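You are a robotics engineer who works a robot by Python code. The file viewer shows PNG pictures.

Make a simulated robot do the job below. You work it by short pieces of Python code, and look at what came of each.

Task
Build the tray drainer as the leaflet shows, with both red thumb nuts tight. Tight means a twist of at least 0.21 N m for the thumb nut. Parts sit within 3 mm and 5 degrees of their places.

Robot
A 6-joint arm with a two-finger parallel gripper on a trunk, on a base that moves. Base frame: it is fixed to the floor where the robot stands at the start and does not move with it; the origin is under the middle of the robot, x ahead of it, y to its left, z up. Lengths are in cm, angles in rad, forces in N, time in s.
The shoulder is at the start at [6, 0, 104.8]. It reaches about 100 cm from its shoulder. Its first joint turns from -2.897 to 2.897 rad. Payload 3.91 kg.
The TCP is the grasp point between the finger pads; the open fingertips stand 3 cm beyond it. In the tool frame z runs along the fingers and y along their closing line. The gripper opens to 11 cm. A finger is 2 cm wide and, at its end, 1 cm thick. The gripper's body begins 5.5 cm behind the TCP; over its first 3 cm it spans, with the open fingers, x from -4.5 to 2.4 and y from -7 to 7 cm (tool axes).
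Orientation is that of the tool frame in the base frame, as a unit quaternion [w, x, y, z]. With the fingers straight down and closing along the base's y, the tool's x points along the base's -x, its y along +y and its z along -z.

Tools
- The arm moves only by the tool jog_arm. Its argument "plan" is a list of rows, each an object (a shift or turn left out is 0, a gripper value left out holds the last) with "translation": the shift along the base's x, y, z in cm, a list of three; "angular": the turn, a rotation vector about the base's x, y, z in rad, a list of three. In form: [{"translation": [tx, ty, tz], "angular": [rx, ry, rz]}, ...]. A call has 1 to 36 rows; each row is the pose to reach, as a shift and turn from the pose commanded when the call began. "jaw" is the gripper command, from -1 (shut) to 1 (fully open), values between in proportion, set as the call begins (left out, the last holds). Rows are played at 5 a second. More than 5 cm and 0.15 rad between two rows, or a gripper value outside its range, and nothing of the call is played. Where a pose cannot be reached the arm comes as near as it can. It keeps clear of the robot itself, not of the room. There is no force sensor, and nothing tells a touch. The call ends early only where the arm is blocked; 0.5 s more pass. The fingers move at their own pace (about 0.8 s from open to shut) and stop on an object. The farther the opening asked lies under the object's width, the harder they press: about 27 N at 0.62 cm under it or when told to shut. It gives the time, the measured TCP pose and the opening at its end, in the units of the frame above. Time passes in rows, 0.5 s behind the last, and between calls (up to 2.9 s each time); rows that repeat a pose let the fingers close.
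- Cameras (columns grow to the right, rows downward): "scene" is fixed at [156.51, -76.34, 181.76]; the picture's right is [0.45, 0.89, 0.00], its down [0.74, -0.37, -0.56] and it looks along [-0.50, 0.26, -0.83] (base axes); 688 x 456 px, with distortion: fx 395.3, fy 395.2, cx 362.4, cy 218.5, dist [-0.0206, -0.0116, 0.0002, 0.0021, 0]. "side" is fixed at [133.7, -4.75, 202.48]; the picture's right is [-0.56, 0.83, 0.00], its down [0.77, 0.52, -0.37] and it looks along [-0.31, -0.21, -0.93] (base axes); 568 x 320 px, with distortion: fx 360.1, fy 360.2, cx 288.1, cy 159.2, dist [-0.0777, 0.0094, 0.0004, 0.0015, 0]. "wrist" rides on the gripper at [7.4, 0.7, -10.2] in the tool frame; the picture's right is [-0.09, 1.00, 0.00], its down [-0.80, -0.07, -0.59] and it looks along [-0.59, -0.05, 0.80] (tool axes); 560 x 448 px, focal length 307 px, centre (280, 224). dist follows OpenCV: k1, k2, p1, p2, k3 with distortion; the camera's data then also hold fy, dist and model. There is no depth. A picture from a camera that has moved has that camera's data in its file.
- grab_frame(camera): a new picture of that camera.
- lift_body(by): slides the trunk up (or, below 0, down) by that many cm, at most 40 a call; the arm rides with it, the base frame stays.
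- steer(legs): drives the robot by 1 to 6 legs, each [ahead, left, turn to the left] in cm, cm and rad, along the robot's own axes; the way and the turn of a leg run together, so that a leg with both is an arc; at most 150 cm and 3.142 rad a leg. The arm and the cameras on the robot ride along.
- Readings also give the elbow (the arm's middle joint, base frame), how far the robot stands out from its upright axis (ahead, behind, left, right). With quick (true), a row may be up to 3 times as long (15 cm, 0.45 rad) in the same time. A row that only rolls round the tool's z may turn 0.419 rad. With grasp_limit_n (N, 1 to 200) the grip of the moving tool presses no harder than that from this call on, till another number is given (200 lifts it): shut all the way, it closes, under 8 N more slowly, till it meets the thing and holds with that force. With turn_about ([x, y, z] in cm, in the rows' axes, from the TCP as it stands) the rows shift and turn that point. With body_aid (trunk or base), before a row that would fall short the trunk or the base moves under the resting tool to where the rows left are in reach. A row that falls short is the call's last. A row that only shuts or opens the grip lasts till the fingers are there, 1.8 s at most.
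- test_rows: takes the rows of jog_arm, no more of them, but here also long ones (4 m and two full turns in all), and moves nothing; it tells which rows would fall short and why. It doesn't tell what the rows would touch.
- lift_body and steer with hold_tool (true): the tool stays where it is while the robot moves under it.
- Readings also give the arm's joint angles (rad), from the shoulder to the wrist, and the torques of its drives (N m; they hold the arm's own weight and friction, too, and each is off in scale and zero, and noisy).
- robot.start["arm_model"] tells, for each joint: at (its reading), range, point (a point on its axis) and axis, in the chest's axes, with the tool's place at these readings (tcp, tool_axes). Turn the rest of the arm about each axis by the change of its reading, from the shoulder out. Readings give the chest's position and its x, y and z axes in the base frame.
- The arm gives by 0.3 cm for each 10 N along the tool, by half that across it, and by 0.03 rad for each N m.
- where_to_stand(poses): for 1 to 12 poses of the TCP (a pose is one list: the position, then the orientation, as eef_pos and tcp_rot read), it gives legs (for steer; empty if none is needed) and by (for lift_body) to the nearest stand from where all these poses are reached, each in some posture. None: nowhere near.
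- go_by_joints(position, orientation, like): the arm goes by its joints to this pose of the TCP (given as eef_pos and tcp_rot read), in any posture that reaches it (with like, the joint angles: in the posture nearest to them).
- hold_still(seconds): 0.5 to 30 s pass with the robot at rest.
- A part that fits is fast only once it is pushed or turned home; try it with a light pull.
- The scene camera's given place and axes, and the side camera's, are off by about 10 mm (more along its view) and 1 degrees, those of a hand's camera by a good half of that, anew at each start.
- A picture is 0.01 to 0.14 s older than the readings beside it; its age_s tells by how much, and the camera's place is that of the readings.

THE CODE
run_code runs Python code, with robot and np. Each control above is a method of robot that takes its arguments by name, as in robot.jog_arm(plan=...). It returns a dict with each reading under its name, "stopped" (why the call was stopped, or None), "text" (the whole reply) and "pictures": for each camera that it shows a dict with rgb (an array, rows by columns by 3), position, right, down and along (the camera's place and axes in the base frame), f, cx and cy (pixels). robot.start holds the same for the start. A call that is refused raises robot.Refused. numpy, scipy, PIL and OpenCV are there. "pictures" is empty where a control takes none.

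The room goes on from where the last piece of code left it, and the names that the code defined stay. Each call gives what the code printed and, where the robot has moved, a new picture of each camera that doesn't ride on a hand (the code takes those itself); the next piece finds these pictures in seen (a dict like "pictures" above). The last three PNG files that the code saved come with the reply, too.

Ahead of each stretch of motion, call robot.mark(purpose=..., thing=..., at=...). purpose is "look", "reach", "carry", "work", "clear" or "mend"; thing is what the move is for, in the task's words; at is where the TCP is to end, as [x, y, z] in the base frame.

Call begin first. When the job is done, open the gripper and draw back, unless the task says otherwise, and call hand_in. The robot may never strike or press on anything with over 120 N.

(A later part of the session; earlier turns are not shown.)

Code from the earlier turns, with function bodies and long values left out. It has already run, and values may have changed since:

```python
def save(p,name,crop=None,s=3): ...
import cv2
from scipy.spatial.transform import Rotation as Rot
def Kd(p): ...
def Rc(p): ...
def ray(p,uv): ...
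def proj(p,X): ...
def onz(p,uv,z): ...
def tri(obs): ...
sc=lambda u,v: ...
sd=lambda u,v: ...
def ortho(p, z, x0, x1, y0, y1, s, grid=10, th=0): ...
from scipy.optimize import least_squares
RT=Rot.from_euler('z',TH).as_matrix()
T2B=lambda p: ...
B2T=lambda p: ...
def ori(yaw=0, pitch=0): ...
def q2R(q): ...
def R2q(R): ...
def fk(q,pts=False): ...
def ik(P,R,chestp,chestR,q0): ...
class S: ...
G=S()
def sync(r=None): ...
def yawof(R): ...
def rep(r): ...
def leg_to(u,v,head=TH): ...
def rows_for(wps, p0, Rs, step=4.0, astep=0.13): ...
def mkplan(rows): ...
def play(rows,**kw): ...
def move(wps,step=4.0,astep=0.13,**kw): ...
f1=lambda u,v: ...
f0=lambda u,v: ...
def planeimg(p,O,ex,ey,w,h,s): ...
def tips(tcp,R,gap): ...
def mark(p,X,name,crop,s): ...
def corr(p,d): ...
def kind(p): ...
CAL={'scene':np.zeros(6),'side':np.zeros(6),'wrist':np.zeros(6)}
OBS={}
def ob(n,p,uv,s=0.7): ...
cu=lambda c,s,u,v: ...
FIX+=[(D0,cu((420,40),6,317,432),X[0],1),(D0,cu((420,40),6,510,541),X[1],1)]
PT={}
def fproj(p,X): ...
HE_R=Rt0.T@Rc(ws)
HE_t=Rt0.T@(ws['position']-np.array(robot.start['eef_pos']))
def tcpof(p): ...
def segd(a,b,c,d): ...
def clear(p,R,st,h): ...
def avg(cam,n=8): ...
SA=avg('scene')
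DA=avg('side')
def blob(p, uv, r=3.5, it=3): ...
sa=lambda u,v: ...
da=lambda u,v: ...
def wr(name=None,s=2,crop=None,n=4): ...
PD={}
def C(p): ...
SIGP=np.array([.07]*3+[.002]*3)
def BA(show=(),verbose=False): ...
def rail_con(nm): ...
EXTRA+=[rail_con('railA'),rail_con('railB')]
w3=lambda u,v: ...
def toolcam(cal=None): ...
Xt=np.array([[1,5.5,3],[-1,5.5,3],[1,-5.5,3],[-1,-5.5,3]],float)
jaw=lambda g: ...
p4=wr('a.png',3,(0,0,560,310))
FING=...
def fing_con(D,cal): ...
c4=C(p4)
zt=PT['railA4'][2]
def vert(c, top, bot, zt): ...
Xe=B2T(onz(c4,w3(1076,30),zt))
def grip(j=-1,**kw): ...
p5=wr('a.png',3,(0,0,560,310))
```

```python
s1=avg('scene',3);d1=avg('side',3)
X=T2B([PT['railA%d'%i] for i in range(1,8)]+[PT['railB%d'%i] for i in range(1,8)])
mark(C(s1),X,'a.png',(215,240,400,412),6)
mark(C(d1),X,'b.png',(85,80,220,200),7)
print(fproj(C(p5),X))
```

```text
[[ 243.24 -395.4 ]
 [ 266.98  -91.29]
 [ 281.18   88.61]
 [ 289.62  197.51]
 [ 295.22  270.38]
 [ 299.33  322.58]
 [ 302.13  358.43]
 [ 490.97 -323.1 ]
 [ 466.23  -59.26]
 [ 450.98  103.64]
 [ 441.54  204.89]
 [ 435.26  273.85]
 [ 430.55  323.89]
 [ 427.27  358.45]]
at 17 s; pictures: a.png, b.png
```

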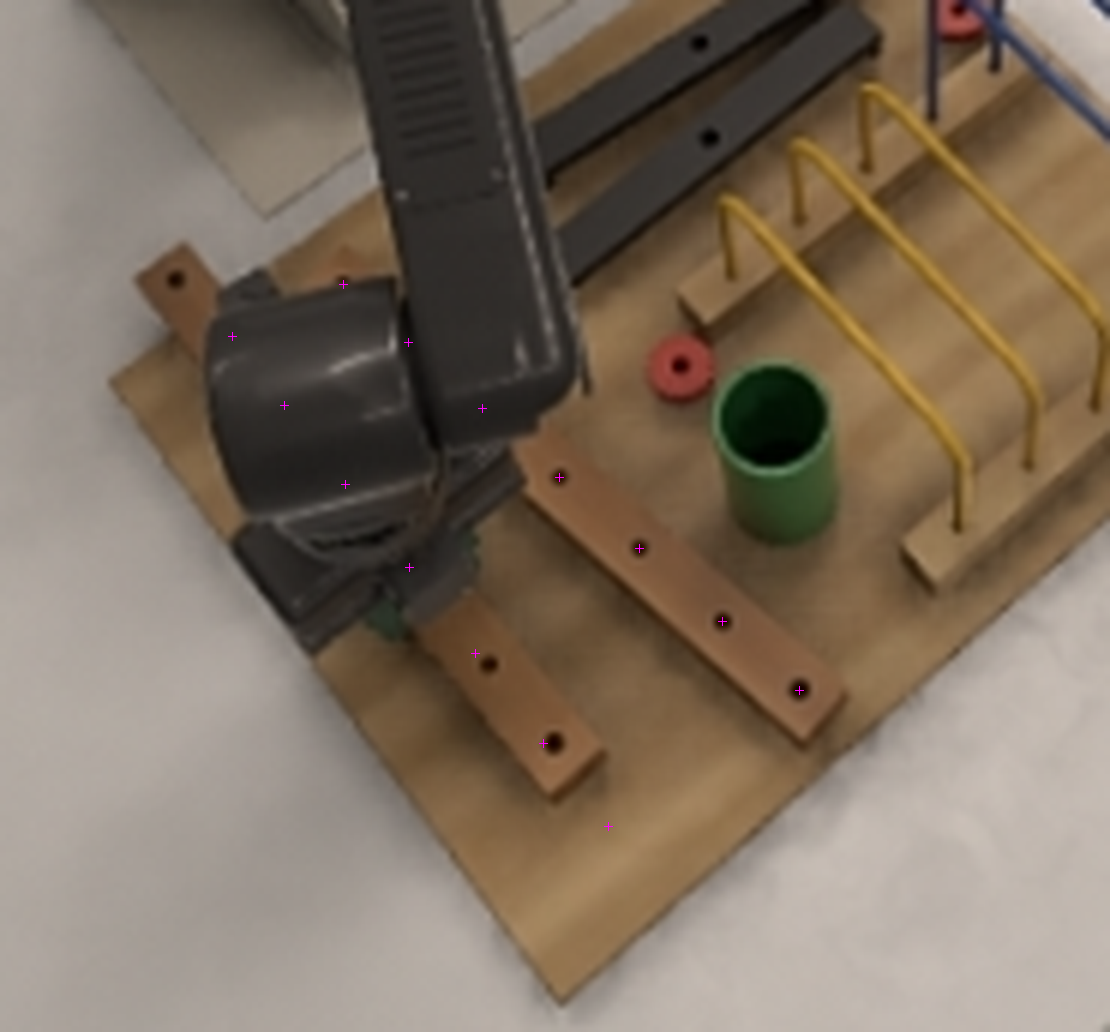

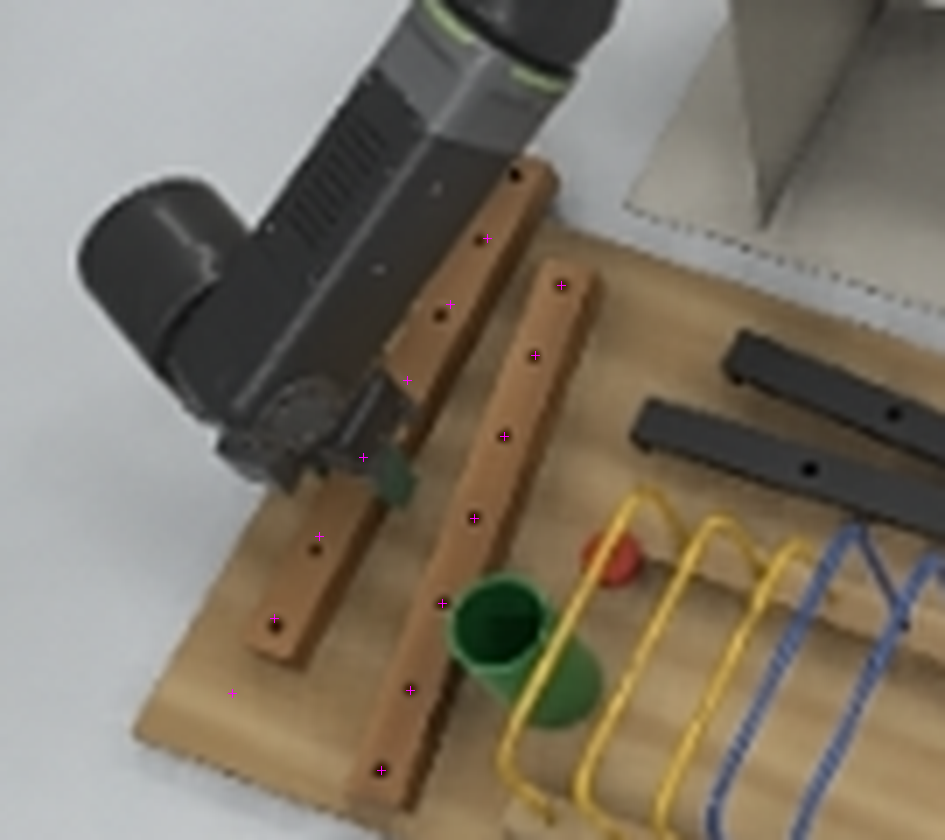

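```python
cs=lambda u,v:cu((215,240),6,u,v);cd=lambda u,v:cu((85,80),7,u,v)
for a,b in[((176,279),(515,174)),((488,664),(316,550)),((553,743),(275,625))]:
    X,e=tri([(C(s1),blob(s1,cs(*a),2.6)),(C(d1),blob(d1,cd(*b),2.))]);print(B2T(X),e)
for nm,a in[('railB3',(1346,319)),('railB4',(1319,619))]: ob(nm,p5,blob(p5,w3(*a),12 if a[1]<400 else 9),.25)
BA(show=('railB3','railB4'))
h=[blob(p5,w3(839,336),12),blob(p5,w3(873,637),9)]
for uv in h: print(B2T(onz(C(p5),uv,PT['railB4'][2])))
d=np.abs(s1['rgb'].astype(int)-SA['rgb']).sum(-1)
save(np.clip(d*2,0,255).astype('u1'),'a.png',(200,90,600,420),2)
```

```text
[  75.56 -110.67   78.57] [0.07, 0.07]
[  99.82 -109.98   77.82] [0.02, 0.02]
[ 104.41 -109.83   77.88] [0.03, 0.03]
scene [-0.45  1.11 -1.6 ] [-0.7  -0.54 -0.13] +- [0.44 0.52 0.22] [0.24 0.21 0.14]
side [ 1.13 -0.07 -0.11] [ 0.22  0.48 -0.43] +- [0.62 0.56 0.22] [0.24 0.23 0.1 ]
wrist [-0.74 -0.09 -1.4 ] [-0.34  0.45  0.46] +- [0.05 0.06 0.04] [0.17 0.16 0.15]
pose corr max [0.36 0.15 0.37 0.23 0.36 1.02] cost 24.0 dof 187
railB3 [  90.2  -103.37   77.91] [0.06 0.06 0.1 ] [0.1, 0.1, 0.0, 0.0, 0.1]
railB4 [  95.17 -102.64   77.9 ] [0.07 0.06 0.1 ] [0.1, 0.0, 0.1, 0.1, 0.1]
FIX [1.9, 1.0, 1.1, 1.0, 0.8, 1.1]
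[  89.83 -110.25   77.9 ]
[  94.83 -110.12   77.9 ]
at 17 s; pictures: a.png
```

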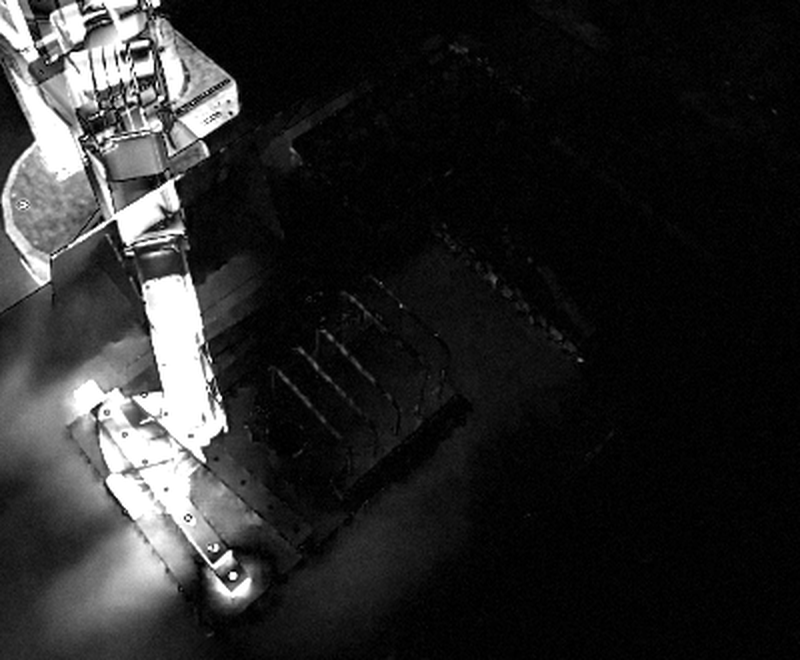

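```python
robot.mark(purpose='mend',thing='first rail',at=[float(x) for x in T2B((89.8,-110.25,79.55))])
move([((94.1,-110.15,79.55),None),((94.1,-110.15,79.55),None),((92,-110.2,79.55),ori(.7,0)),((89.75,-110.27,79.55),ori(1.3,0))],jaw=jaw(4.6))
p6=wr('a.png',2,(0,0,560,310))
h=[blob(p6,uv,12) for uv in fproj(C(p6),T2B([[84.83,-110.38,77.9],[89.83,-110.25,77.9]]))]
for uv in h: print(uv,B2T(onz(C(p6),uv,PT['railB4'][2])))
```

```text
t 18.4 TCP(T) [  89.83 -110.06   79.34] cmd [  89.75 -110.27   79.55] yaw 1.2 zaxis [0.0, 0.004, -1.0] gap 4.57 stop None
   q [0.51, 1.211, 0.0, 0.97, 0.003, 0.96, -0.524] tq [1.14, -28.79, -1.05, -6.2, -1.0, 0.16, 0.05]
pic 6 tcp from pic [  90.03 -110.19   79.28] yaw 1.20 [0.002, 0.0028, -1.0]
[280.07  99.8 ] [  84.9  -110.35   77.9 ]
[289.15 205.55] [  89.96 -110.25   77.9 ]
at 18 s; pictures: scene, side, a.png
```

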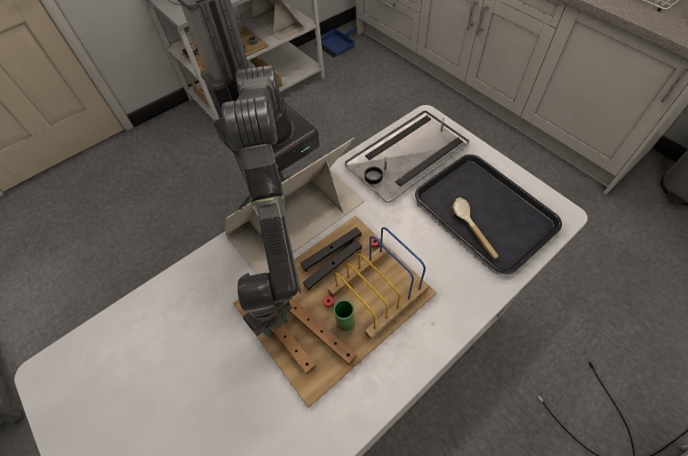

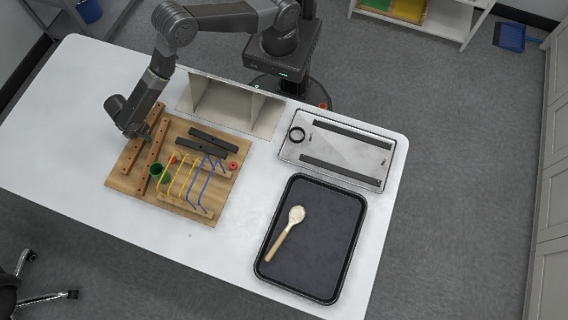

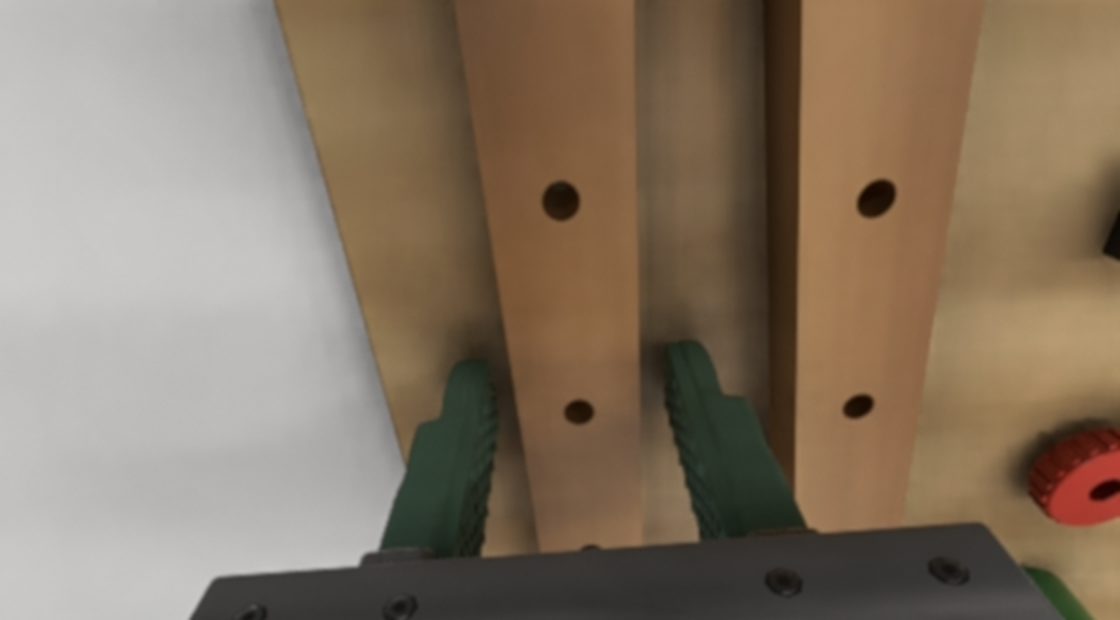

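```python
grip(grasp_limit_n=26)
p7=wr('a.png',2,(0,0,560,310))
h7=[blob(p7,uv,12) for uv in h]
print(h,h7)
for uv in h7: print(uv,B2T(onz(C(p7),uv,PT['railB4'][2])))
```

```text
t 19.6 TCP(T) [  89.82 -110.09   79.37] cmd [  89.75 -110.27   79.55] yaw 1.3 zaxis [0.0, 0.002, -1.0] gap 2.97 stop None
   q [0.508, 1.21, 0.0, 0.972, 0.0, 0.958, -0.524] tq [0.85, -28.13, -0.82, -5.93, -0.81, -0.1, -0.02]
pic 7 tcp from pic [  90.03 -110.21   79.31] yaw 1.25 [0.0018, 0.0012, -1.0]
[array([280.07,  99.8 ]), array([289.15, 205.55])] [array([281.04,  99.62]), array([290.02, 205.33])]
[281.04  99.62] [  84.9  -110.33   77.9 ]
[290.02 205.33] [  89.97 -110.23   77.9 ]
at 20 s; pictures: scene, side, a.png
```

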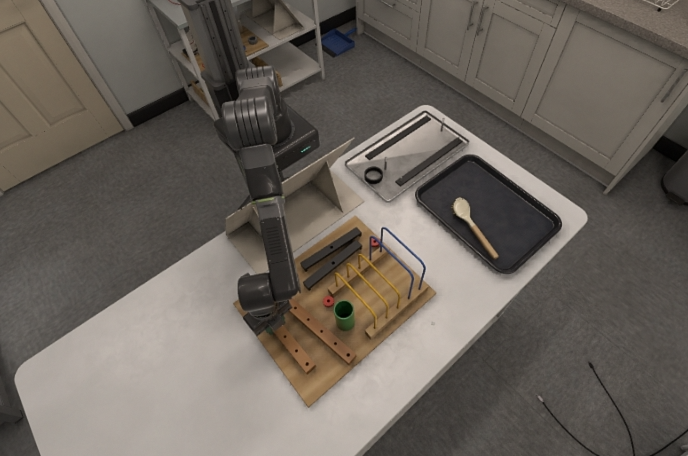

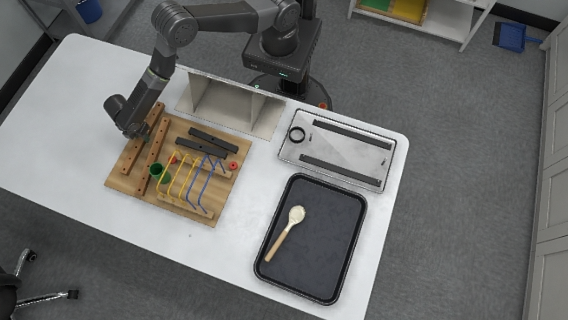

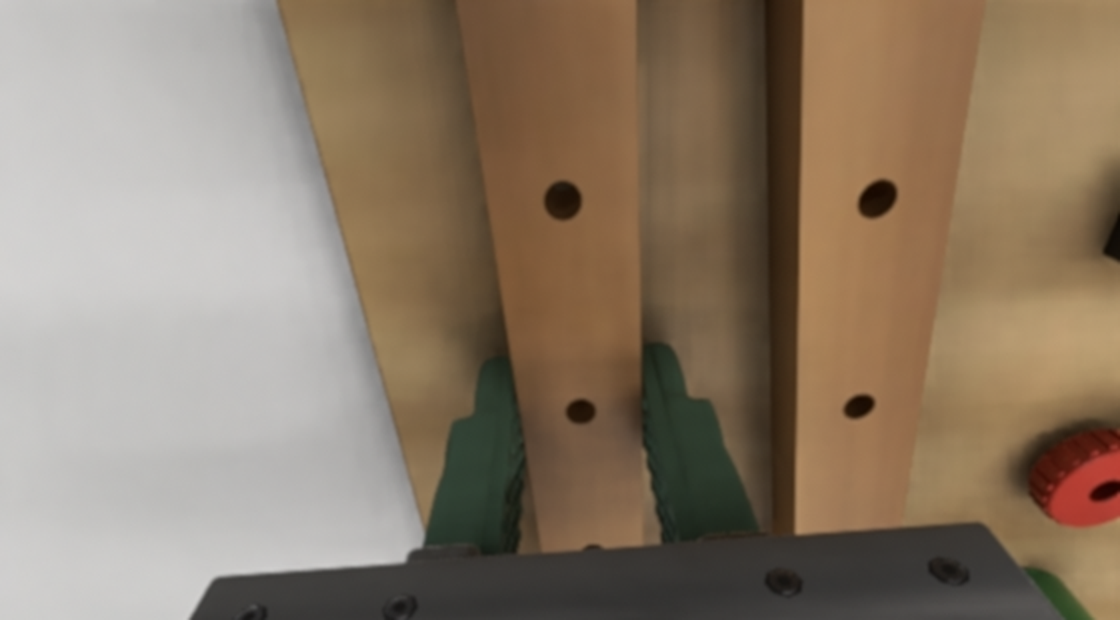

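```python
from scipy.interpolate import PchipInterpolator
def flow_rows(wps,step=4.5,astep=0.135,ease=(1,1)):
    # wps: (u,v,z,yaw[,pitch]) in the table frame; smooth curve from the commanded pose
    Rg=RT.T@G.R; y0=yawof(G.R)
    if hasattr(G,'yaw'): y0+=360*round((G.yaw-y0)/360)
    W=[np.r_[B2T(G.p),y0,0]]+[np.r_[w,0][:5] for w in wps];W=np.array(W,float)
    dR=G.R@ori(y0,0).T; rv0=Rot.from_matrix(dR).as_rotvec()
    cost=lambda D:np.maximum(np.linalg.norm(D[:,:3],axis=1)/step,np.radians(np.hypot(D[:,3],D[:,4]))/astep)+1e-6
    s=np.r_[0,np.cumsum(cost(np.diff(W,axis=0)))]
    f=PchipInterpolator(s,W);ss=np.linspace(0,s[-1],600);Q=f(ss);a=np.r_[0,np.cumsum(cost(np.diff(Q,axis=0)))]
    n=int(np.ceil(a[-1]+.5*sum(ease)));w=np.ones(n)
    if ease[0]: w[0]=.5
    if ease[1]: w[-1]=.5
    t=np.cumsum(w)/w.sum();rows=[]
    for ti in t:
        q=f(np.interp(ti*a[-1],a,ss));rows.append((T2B(q[:3]),Rot.from_rotvec(rv0*(1-ti)).as_matrix()@ori(q[3],q[4])))
    return rows,W[-1][3]
def flow(wps,step=4.5,astep=0.135,ease=(1,1),pre=0,**kw):
    rows,y=flow_rows(wps,step,astep,ease)
    rows=[(G.p,G.R)]*pre+rows
    t=robot.test_rows(plan=mkplan(rows))['text']
    assert 'every row is in reach' in t,t
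    r=play(rows,**kw);G.yaw=y;return r
robot.mark(purpose='carry',thing='first rail',at=[float(x) for x in T2B((60,-34,79.3))])
flow([(90.3,-110.2,87,1.3),(92,-104,98,15),(90,-80,100,58),(82,-54,100,88),(68,-43,100,90)])
p8=wr('a.png',3,(0,0,560,310),n=8)
```

```text
t 25.1 TCP(T) [ 67.96 -42.86  99.85] cmd [ 68. -43. 100.] yaw 89.9 zaxis [0.001, 0.006, -1.0] gap 2.97 stop None
   q [-0.892, 0.506, 0.0, 1.663, 0.005, 0.967, -0.674] tq [0.42, -16.81, -1.04, -6.65, -0.9, -0.09, 0.03]
pic 8 tcp from pic [ 68.11 -42.71  99.86] yaw 89.97 [-0.0012, 0.0056, -1.0]
at 25 s; pictures: scene, side, a.png
```

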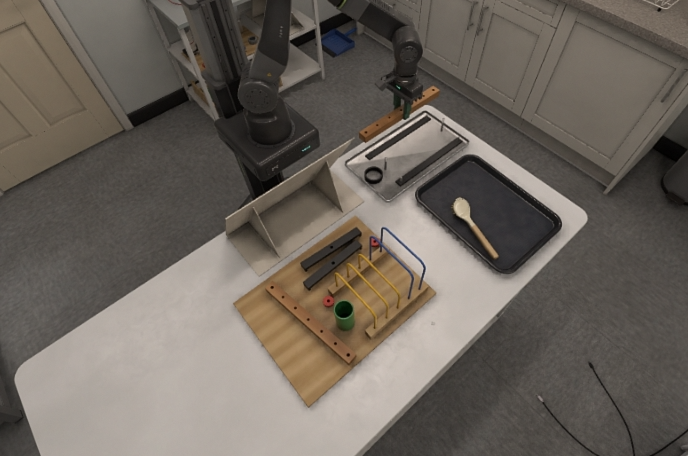

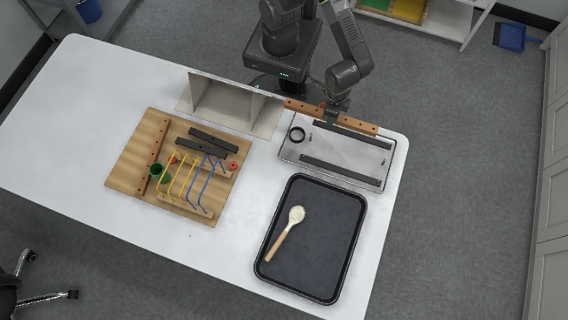

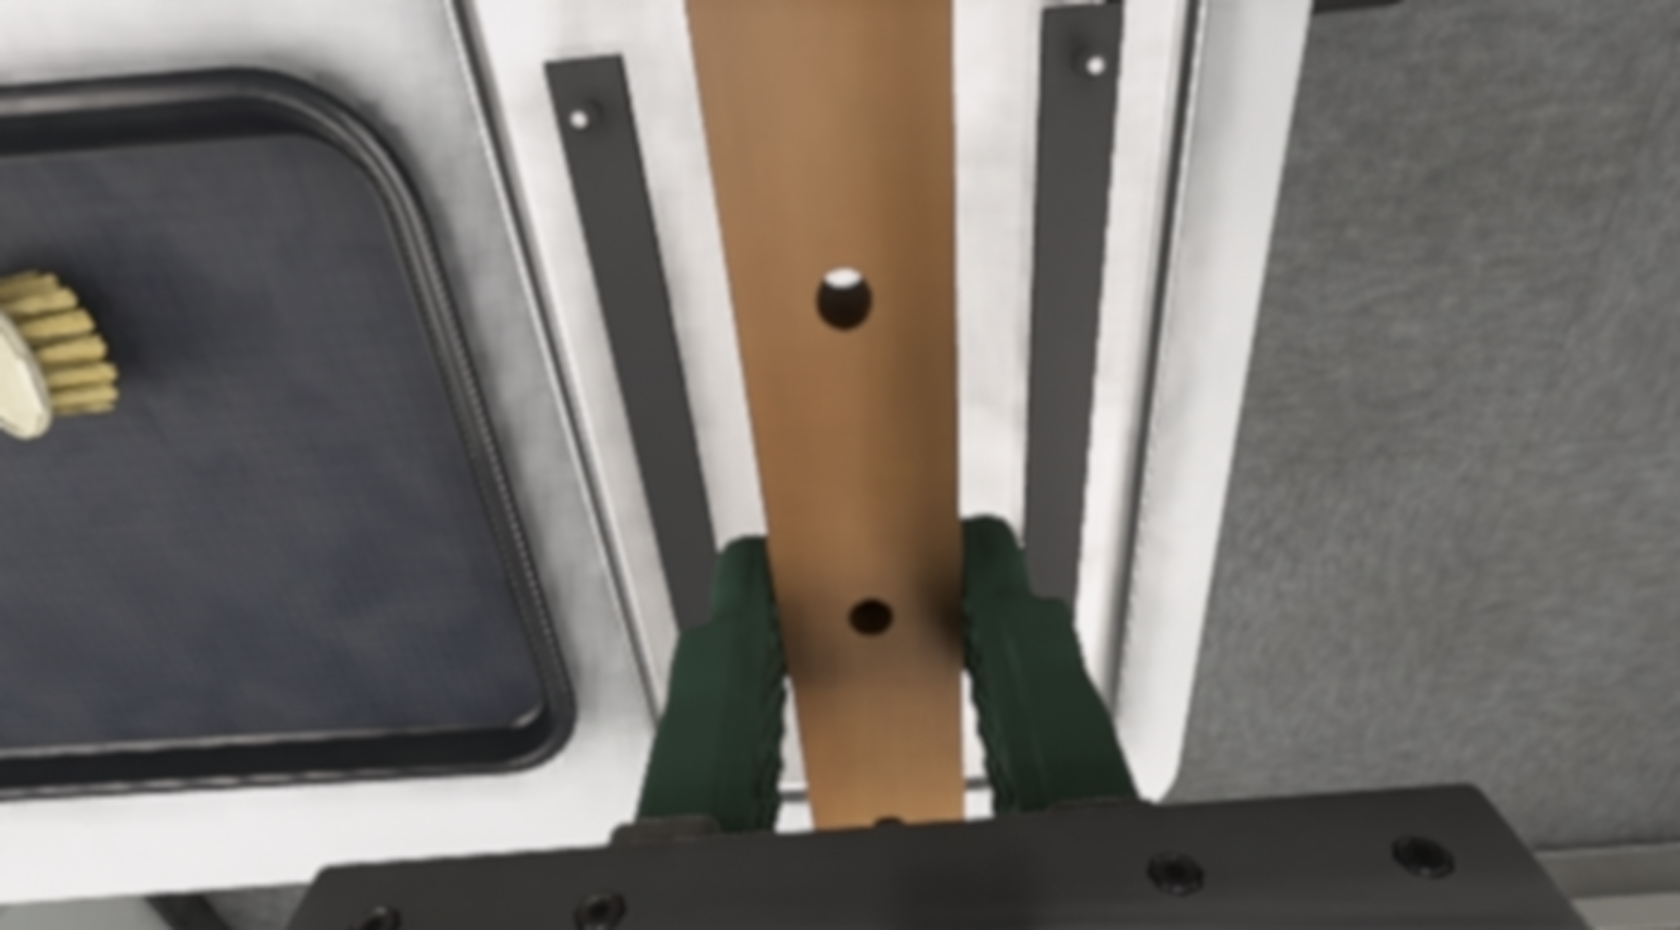

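```python
from scipy.ndimage import map_coordinates,gaussian_filter1d
MP=dict(u=68.1,v=-34.1,yaw=0.,zs=75.4,hs=8.,hw=1.5,hl=16.,pl=14.5,ph=1.5,sh=6.0)
MPRI=dict(u=(68,3),v=(-34,3),yaw=(0,5),zs=(75.4,1),hs=(8,.01),hw=(1.5,.1),hl=(16,.3),pl=(14.5,.01),ph=(1.5,1),sh=(6,1))
def tray(m,a,b,z=0):
    c,s=np.cos(np.radians(m['yaw'])),np.sin(np.radians(m['yaw']))
    return np.array([m['u']+c*a-s*b,m['v']+s*a+c*b,m['zs']+z])
def model(m):
    D={}
    for sn,sg in(('N',-1),('F',1)):
        for en,eg in(('R',-1),('L',1)):
            D['pin'+sn+en]=tray(m,sg*m['hs'],eg*m['pl'],m['ph'])
            for wn,wg in(('n',-1),('f',1)): D['s'+sn+en+wn]=tray(m,sg*m['hs']+wg*m['hw'],eg*m['hl'])
    D['studR']=tray(m,0,-m['pl'],m['sh']);D['studL']=tray(m,0,m['pl'],m['sh'])
    return D
MOBS=[];LOBS=[]   # model points (pic,name,uv,sigma); edges (pic,A,B,uvs,sigma)
def edgepts(p,A,B,t0=0,t1=1,n=12,w=4,pol=0,cam=None,ch=None):
    # sub-pixel edge points along the projected segment A-B (table frame)
    c=cam or C(p);g=p['rgb'].astype('f4');g=g.mean(-1) if ch is None else g@np.array(ch,'f4');out=[]
    for t in np.linspace(t0,t1,n):
        X=A+(B-A)*t;uv=fproj(c,T2B(X));d=fproj(c,T2B(X+(B-A)*.01))-uv;d/=np.linalg.norm(d);nn=np.array([-d[1],d[0]])
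        s=np.arange(-w-2,w+2.01,.1);P=uv+s[:,None,None]*nn+np.array([-1.5,-.75,0,.75,1.5])[None,:,None]*d
        if P[...,0].min()<0 or P[...,1].min()<0 or P[...,0].max()>g.shape[1]-1 or P[...,1].max()>g.shape[0]-1: continue
        pr=map_coordinates(g,[P[...,1],P[...,0]],order=1).mean(1);gr=gaussian_filter1d(pr,5,order=1)
        gr=np.abs(gr) if pol==0 else gr*pol
        gr2=gr.copy();gr2[np.abs(s)>w]=0;i=np.argmax(gr2)
        k=(np.abs(s-s[i])<2)&(gr>.5*gr[i]);ww=gr[k]-.5*gr[i]
        if gr[i]>.3: out.append(uv+nn*(s[k]*ww).sum()/ww.sum())
    return np.array(out)
def BA(show=(),verbose=False,nfev=12):
    names=[n for n in OBS if len(OBS[n])>1];ks=list(CAL);mk=list(MP)
    wp={}
    for p in [o[0] for n in names for o in OBS[n]]+[o[0] for o in MOBS+LOBS]:
        if kind(p)=='wrist': wp[id(p)]=p
    wid=list(wp);nw=len(wid);om=18+6*nw;o=om+len(mk)
    X0=[T2B(PT[n]) if n in PT else tri([(C(p),uv) for p,uv,s in OBS[n]])[0] for n in names]
    x0=np.r_[np.concatenate([CAL[k] for k in ks]),np.concatenate([PD.get(i,np.zeros(6)) for i in wid]),[MP[k] for k in mk],np.concatenate(X0)]
    pri=np.r_[[1,1,2]+[.017]*3,[1,1,2]+[.017]*3,[.6,.6,.8]+[.011]*3,np.tile(SIGP,nw),[MPRI[k][1] for k in mk]]
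    mu=np.r_[np.zeros(om),[MPRI[k][0] for k in mk]]
    grp={}
    for i,n in enumerate(names):
        for p,uv,s in OBS[n]: grp.setdefault(id(p),[p,[],[],[],[]]);g=grp[id(p)];g[1].append(i);g[2].append(uv);g[3].append(s);g[4].append(n)
    for g in grp.values(): g[2]=np.array(g[2]);g[3]=np.array(g[3])[:,None]
    memo={}
    def f(x,split=False):
        cal={k:x[6*i:6*i+6] for i,k in enumerate(ks)};X=x[o:].reshape(-1,3)
        def cp(p):
            k=kind(p);d=None
            if id(p) in wp: j=18+6*wid.index(id(p));d=x[j:j+6]
            key=(id(p),cal[k].tobytes(),None if d is None else d.tobytes())
            if key not in memo: memo[key]=corr(p if d is None else corr(p,d),cal[k])
            return memo[key]
        res=[(x[:o]-mu)/pri];per={}
        for g in grp.values():
            e=fproj(cp(g[0]),X[g[1]])-g[2];res.append((e/g[3]).ravel())
            if split:
                for n,ei in zip(g[4],e): per.setdefault(n,[]).append(round(float(np.linalg.norm(ei)),1))
        for p,uv,Xf,s in FIX:
            e=fproj(cp(p),Xf)-uv;res.append(e/s);per.setdefault('FIX',[]).append(round(float(np.linalg.norm(e)),1))
        M=model(dict(zip(mk,x[om:o])))
        for p,n,uv,s in MOBS:
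            e=fproj(cp(p),T2B(M[n]))-uv;res.append(e/s)
            if split: per.setdefault('M',[]).append((n,round(float(np.linalg.norm(e)),1)))
        for p,a,b,uvs,s in LOBS:
            c=cp(p);Rm=np.array([c['right'],c['down'],c['along']])
            l=np.cross(Rm@(T2B(M[a])-c['position']),Rm@(T2B(M[b])-c['position']));l/=np.hypot(l[0],l[1])
            e=(uvs@l[:2]+l[2])*c['f'];res.append(e/s)
            if split: per.setdefault('L',[]).append((a+b[1:],round(float(e.mean()),1),round(float(e.std()),1)))
        D=dict(zip(names,B2T(X)))
        for fn in EXTRA: res.append(np.atleast_1d(fn(D,cal)).ravel())
        return per if split else np.concatenate(res)
    s=least_squares(f,x0,loss='soft_l1',f_scale=2,x_scale='jac',max_nfev=nfev)
    cov=np.linalg.inv(s.jac.T@s.jac);sg=np.sqrt(np.diag(cov))
    for i,k in enumerate(ks): CAL[k]=s.x[6*i:6*i+6]
    print('wrist',CAL['wrist'][:3],np.degrees(CAL['wrist'][3:]),'+-',sg[12:15],np.degrees(sg[15:18]))
    for j,i in enumerate(wid): PD[i]=s.x[18+6*j:24+6*j]
    for j,k in enumerate(mk): MP[k]=float(s.x[om+j])
    print(' '.join('%s=%.2f(%.2f)'%(k,MP[k],sg[om+j]) for j,k in enumerate(mk)))
    print('pose corr max',np.abs(s.x[18:om].reshape(-1,6)/SIGP).max(1),'cost',round(s.cost,1),'dof',len(s.fun)-len(x0))
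    per=f(s.x,True)
    for i,n in enumerate(names):
        PT[n]=B2T(s.x[o+3*i:o+3+3*i])
        if verbose or any(n.startswith(a) for a in show) or max(per[n])>2: print(n,PT[n],sg[o+3*i:o+3+3*i],per[n])
    print(per.get('M'));print([l for l in per.get('L',[]) if abs(l[1])>.3 or l[2]>.3])
def undist(p,uvs):
    K,d=Kd(p);return cv2.undistortPoints(np.array(uvs,float)[:,None],K,d)[:,0]
def addedge(p,a,b,t0,t1,n=8,s=.6,w=4,**k):
    M=model(MP);e=edgepts(p,M[a],M[b],t0,t1,n,w,**k)
    if len(e): LOBS.append((p,a,b,undist(p,e),s))
    return e
def bright(p,uv,r=4):
    q={'rgb':255-p['rgb']};return blob(q,uv,r)
for nm,a in[('sFRf',(545,63)),('sFRn',(623,55)),('sNRf',(1042,9))]: MOBS.append((p8,nm,w3(*a),1.))
MOBS+=[(p8,'pinFR',bright(p8,w3(579,119)),.3),(p8,'pinNR',bright(p8,w3(1096,65)),.3)]
s9=lambda u,v:cu((338,100),9,u,v)
for nm,a in[('sNRn',(244,506)),('sNRf',(283,542)),('sNLn',(802,137)),('sNLf',(839,171)),('sFRn',(514,739)),('sFRf',(565,778)),('sFLn',(1087,334)),('sFLf',(1126,369))]: MOBS.append((SA,nm,s9(*a),.8))
BA(nfev=8)
X=T2B(list(model(MP).values()))
mark(C(p8),X,'a.png',(130,0,430,300),4);mark(C(SA),X,'b.png',(338,100,476,208),9);mark(C(DA),X,'c.png',(272,100,402,200),9)
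```

```text
wrist [-0.72 -0.07 -1.4 ] [-0.29  0.4   0.42] +- [0.05 0.06 0.04] [0.17 0.15 0.13]
u=68.17(0.11) v=-33.97(0.11) yaw=-0.27(0.19) zs=75.48(0.21) hs=8.00(0.01) hw=1.31(0.05) hl=15.98(0.05) pl=14.50(0.01) ph=2.30(0.21) sh=6.00(1.00)
pose corr max [0.5  0.15 0.27 0.29 0.4  1.15 0.27] cost 30.9 dof 213
[('sFRf', 0.9), ('sFRn', 0.6), ('sNRf', 0.5), ('pinFR', 0.1), ('pinNR', 0.0), ('sNRn', 0.6), ('sNRf', 0.9), ('sNLn', 0.7), ('sNLf', 0.4), ('sFRn', 0.9), ('sFRf', 0.6), ('sFLn', 1.4), ('sFLf', 0.6)]
[]
at 25 s; pictures: a.png, b.png, c.png
```

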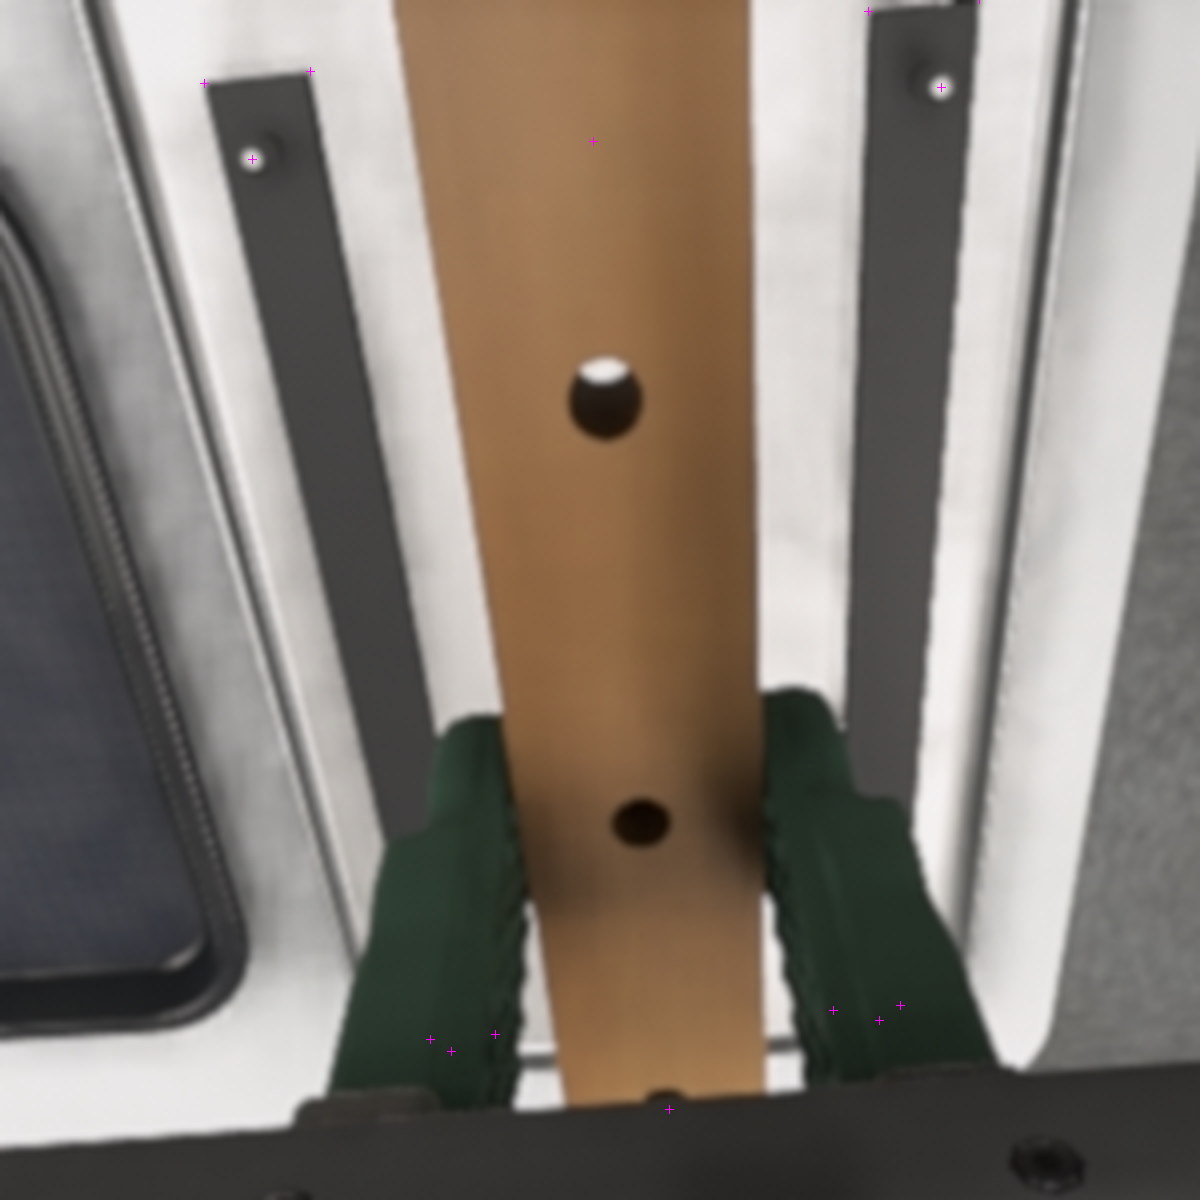

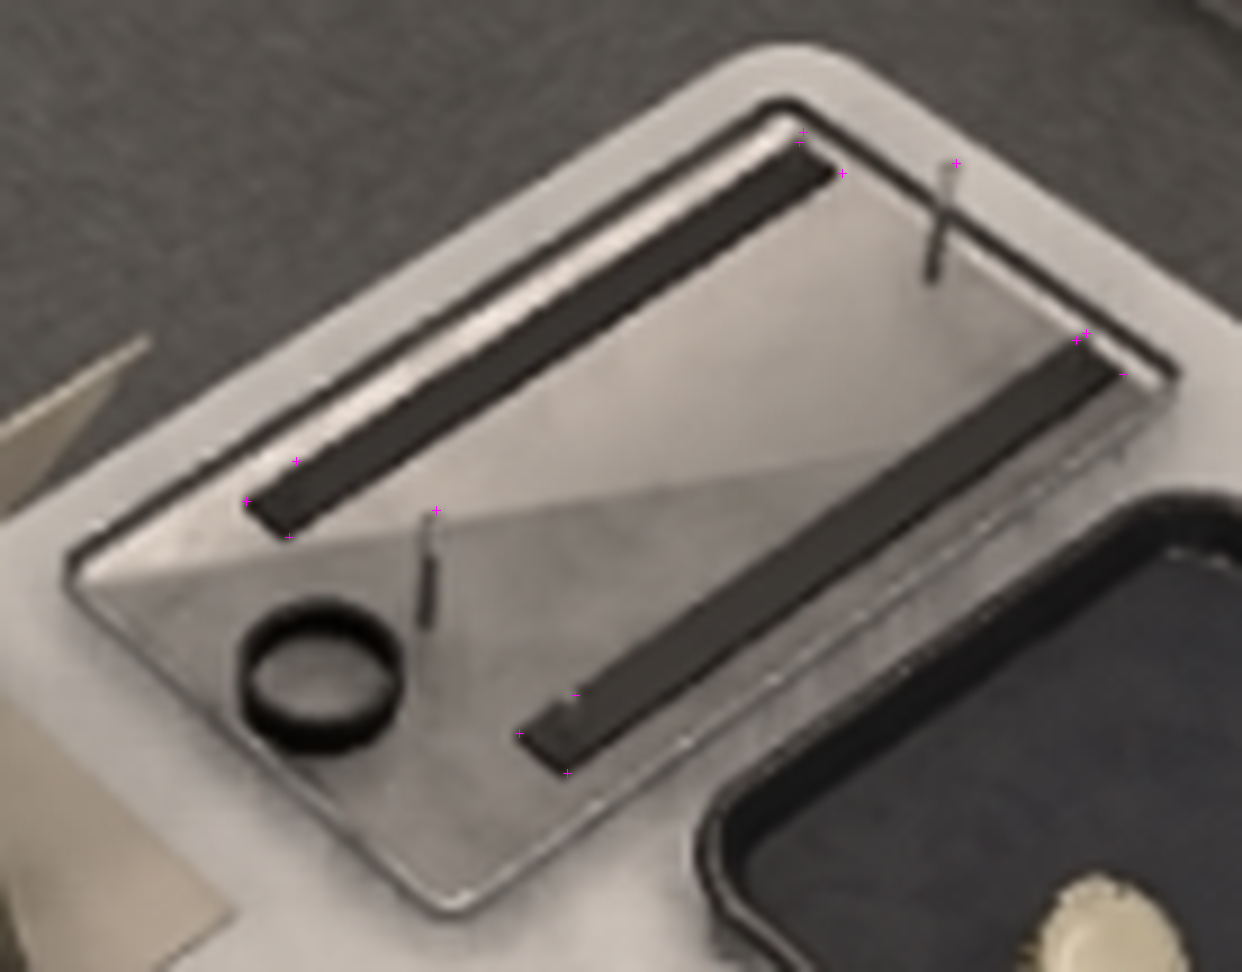

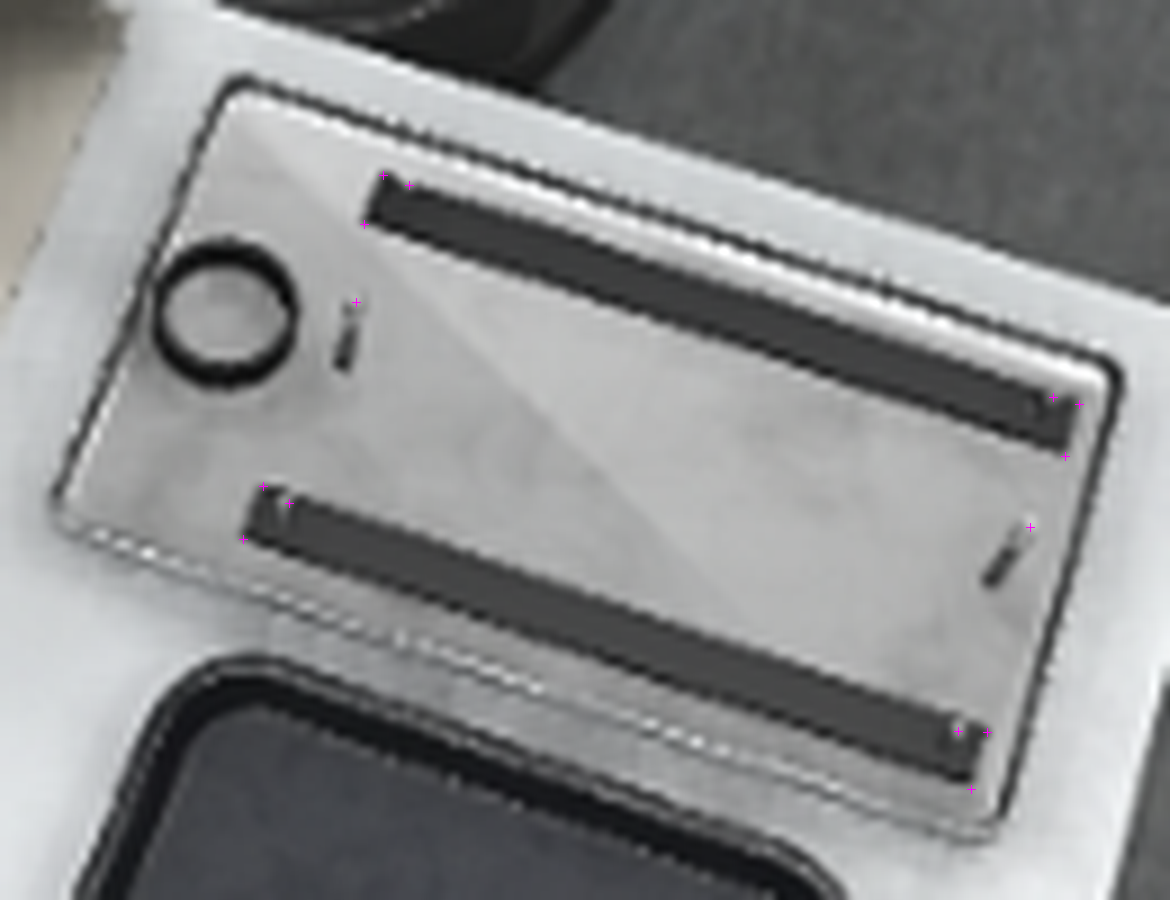

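```python
MOBS[:]=[m for m in MOBS if m[1].startswith('pin')]
for p,sg,w in((SA,.5,2),(DA,.5,2)):
    for s in'NF':
        for k in'nf': addedge(p,'s'+s+'R'+k,'s'+s+'L'+k,.15,.85,8,sg,w)
        addedge(p,'s'+s+'Rn','s'+s+'Rf',.4,.6,2,sg,w)
        if p is DA or s=='F': addedge(p,'s'+s+'Ln','s'+s+'Lf',.4,.6,2,sg,w)
for s in'NF':
    for k in'nf': addedge(p8,'s'+s+'R'+k,'s'+s+'L'+k,.15,.52,8,.5,3)
addedge(p8,'sFRn','sFRf',.25,.75,3,.5,3)
MPRI['hw']=(1.3,.2);MPRI['hs']=(8,.02)
BA(nfev=8)
def railfit(p,hs,ts=(-4,7)):
    # rail's top-centre line in the tool frame from its holes and edges: centre (x,y,z), yaw, pitch
    tc=toolcam();pa=np.array([-.05,0,1.4,0,0,1.5])
    def pts(x,a,b):
        R=Rot.from_euler('zy',x[3:5]).as_matrix();return x[:3]+R@np.array([a,b,0])
    tcT=corr(tc,np.zeros(6));E=[]
    for sg in(-1,1):
        e=edgepts(p,B2T(pts(pa,2.2,sg*1.5)),B2T(pts(pa,7.8,sg*1.5)),0,1,8,5,cam=tcT,ch=(1,0,-1) if G.chrom else None);E.append(e)
    def f(x):
        r=[(fproj(tc,pts(x,a,0))-uv)/s for a,uv,s in hs]
        for sg,e in zip((-1,1),E):
            A,B=fproj(tc,pts(x,0,sg*x[5])),fproj(tc,pts(x,7,sg*x[5]));d=(B-A)/np.linalg.norm(B-A)
            r.append(((e-A)@[-d[1],d[0]])/.4)
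        return np.r_[np.concatenate(r),x[4]/.01,(x[5]-1.5)/.05]
    s=least_squares(f,pa,loss='soft_l1');print('rail in tool',s.x[:3],'yaw,pitch',np.degrees(s.x[3:5]),'hw',s.x[5],'res',np.abs(s.fun).max());return s.x
G.chrom=False
x7=railfit(p7,[(5,h7[0],.3),(0,h7[1],.3)])
h8=blob(p8,h7[1],10);print(h8,h7[1])
x8=railfit(p8,[(0,h8,.3),(5,h7[0]+h8-h7[1],1.)])
def held_world(s,d,guess,r=(2.4,2.)):
    out=[]
    for X in guess:
        a=blob(s,fproj(C(s),T2B(X)),r[0]);b=blob(d,fproj(C(d),T2B(X)),r[1]);Y,e=tri([(C(s),a),(C(d),b)]);out.append(B2T(Y));print(X,B2T(Y),e)
    return np.array(out)
def tcpC(p): return tcpof(corr(p,PD.get(id(p),np.zeros(6))))
def railholes(p,x):
    t,R=tcpC(p);Rr=Rot.from_euler('zy',x[3:5]).as_matrix()
    return B2T(np.array([t+R@(x[:3]+Rr@[a,0,0]) for a in(14.5,10,5,0,-5,-10,-14.5)]))
s8=avg('scene',6);d8=avg('side',6);Hh=railholes(p8,x8)
mark(C(s8),T2B(Hh),'a.png',(345,70,455,150),10);mark(C(d8),T2B(Hh),'b.png',(275,85,395,150),10)
_=held_world(s8,d8,Hh[[0,1,5,6]])
```

```text
wrist [-0.74 -0.06 -1.41] [-0.23  0.44  0.45] +- [0.05 0.05 0.04] [0.16 0.14 0.12]
u=68.13(0.09) v=-34.05(0.09) yaw=-0.24(0.16) zs=75.45(0.12) hs=8.02(0.02) hw=1.33(0.01) hl=16.02(0.03) pl=14.50(0.01) ph=2.28(0.10) sh=6.00(1.00)
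pose corr max [0.72 0.17 0.26 0.29 0.35 1.23 0.74] cost 47.7 dof 304
[('pinFR', 0.2), ('pinNR', 0.1)]
[('sNRnNRf', 0.5, 0.0), ('sFRnFLn', -0.4, 0.1), ('sFRfFLf', 0.4, 0.0), ('sFRnFRf', 0.7, 0.0), ('sFLnFLf', -0.9, 0.1)]
rail in tool [ 0.16 -0.02  1.26] yaw,pitch [ 0.07 -0.39] hw 1.4930552757027633 res 1.767639927541324
[290.02 205.3 ] [290.02 205.33]
rail in tool [ 0.18 -0.02  1.24] yaw,pitch [0.08 0.16] hw 1.480592131044557 res 0.8476491126791686
[ 68.1  -57.45  98.6 ] [ 67.89 -57.54  98.51] [0.04, 0.04]
[ 68.11 -52.95  98.6 ] [ 67.94 -53.08  98.66] [0.04, 0.04]
[ 68.15 -32.95  98.63] [ 67.2  -33.01  98.05] [0.31, 0.31]
[ 68.15 -28.45  98.64] [ 67.97 -28.47  98.69] [0.03, 0.03]
at 25 s; pictures: a.png, b.png
```

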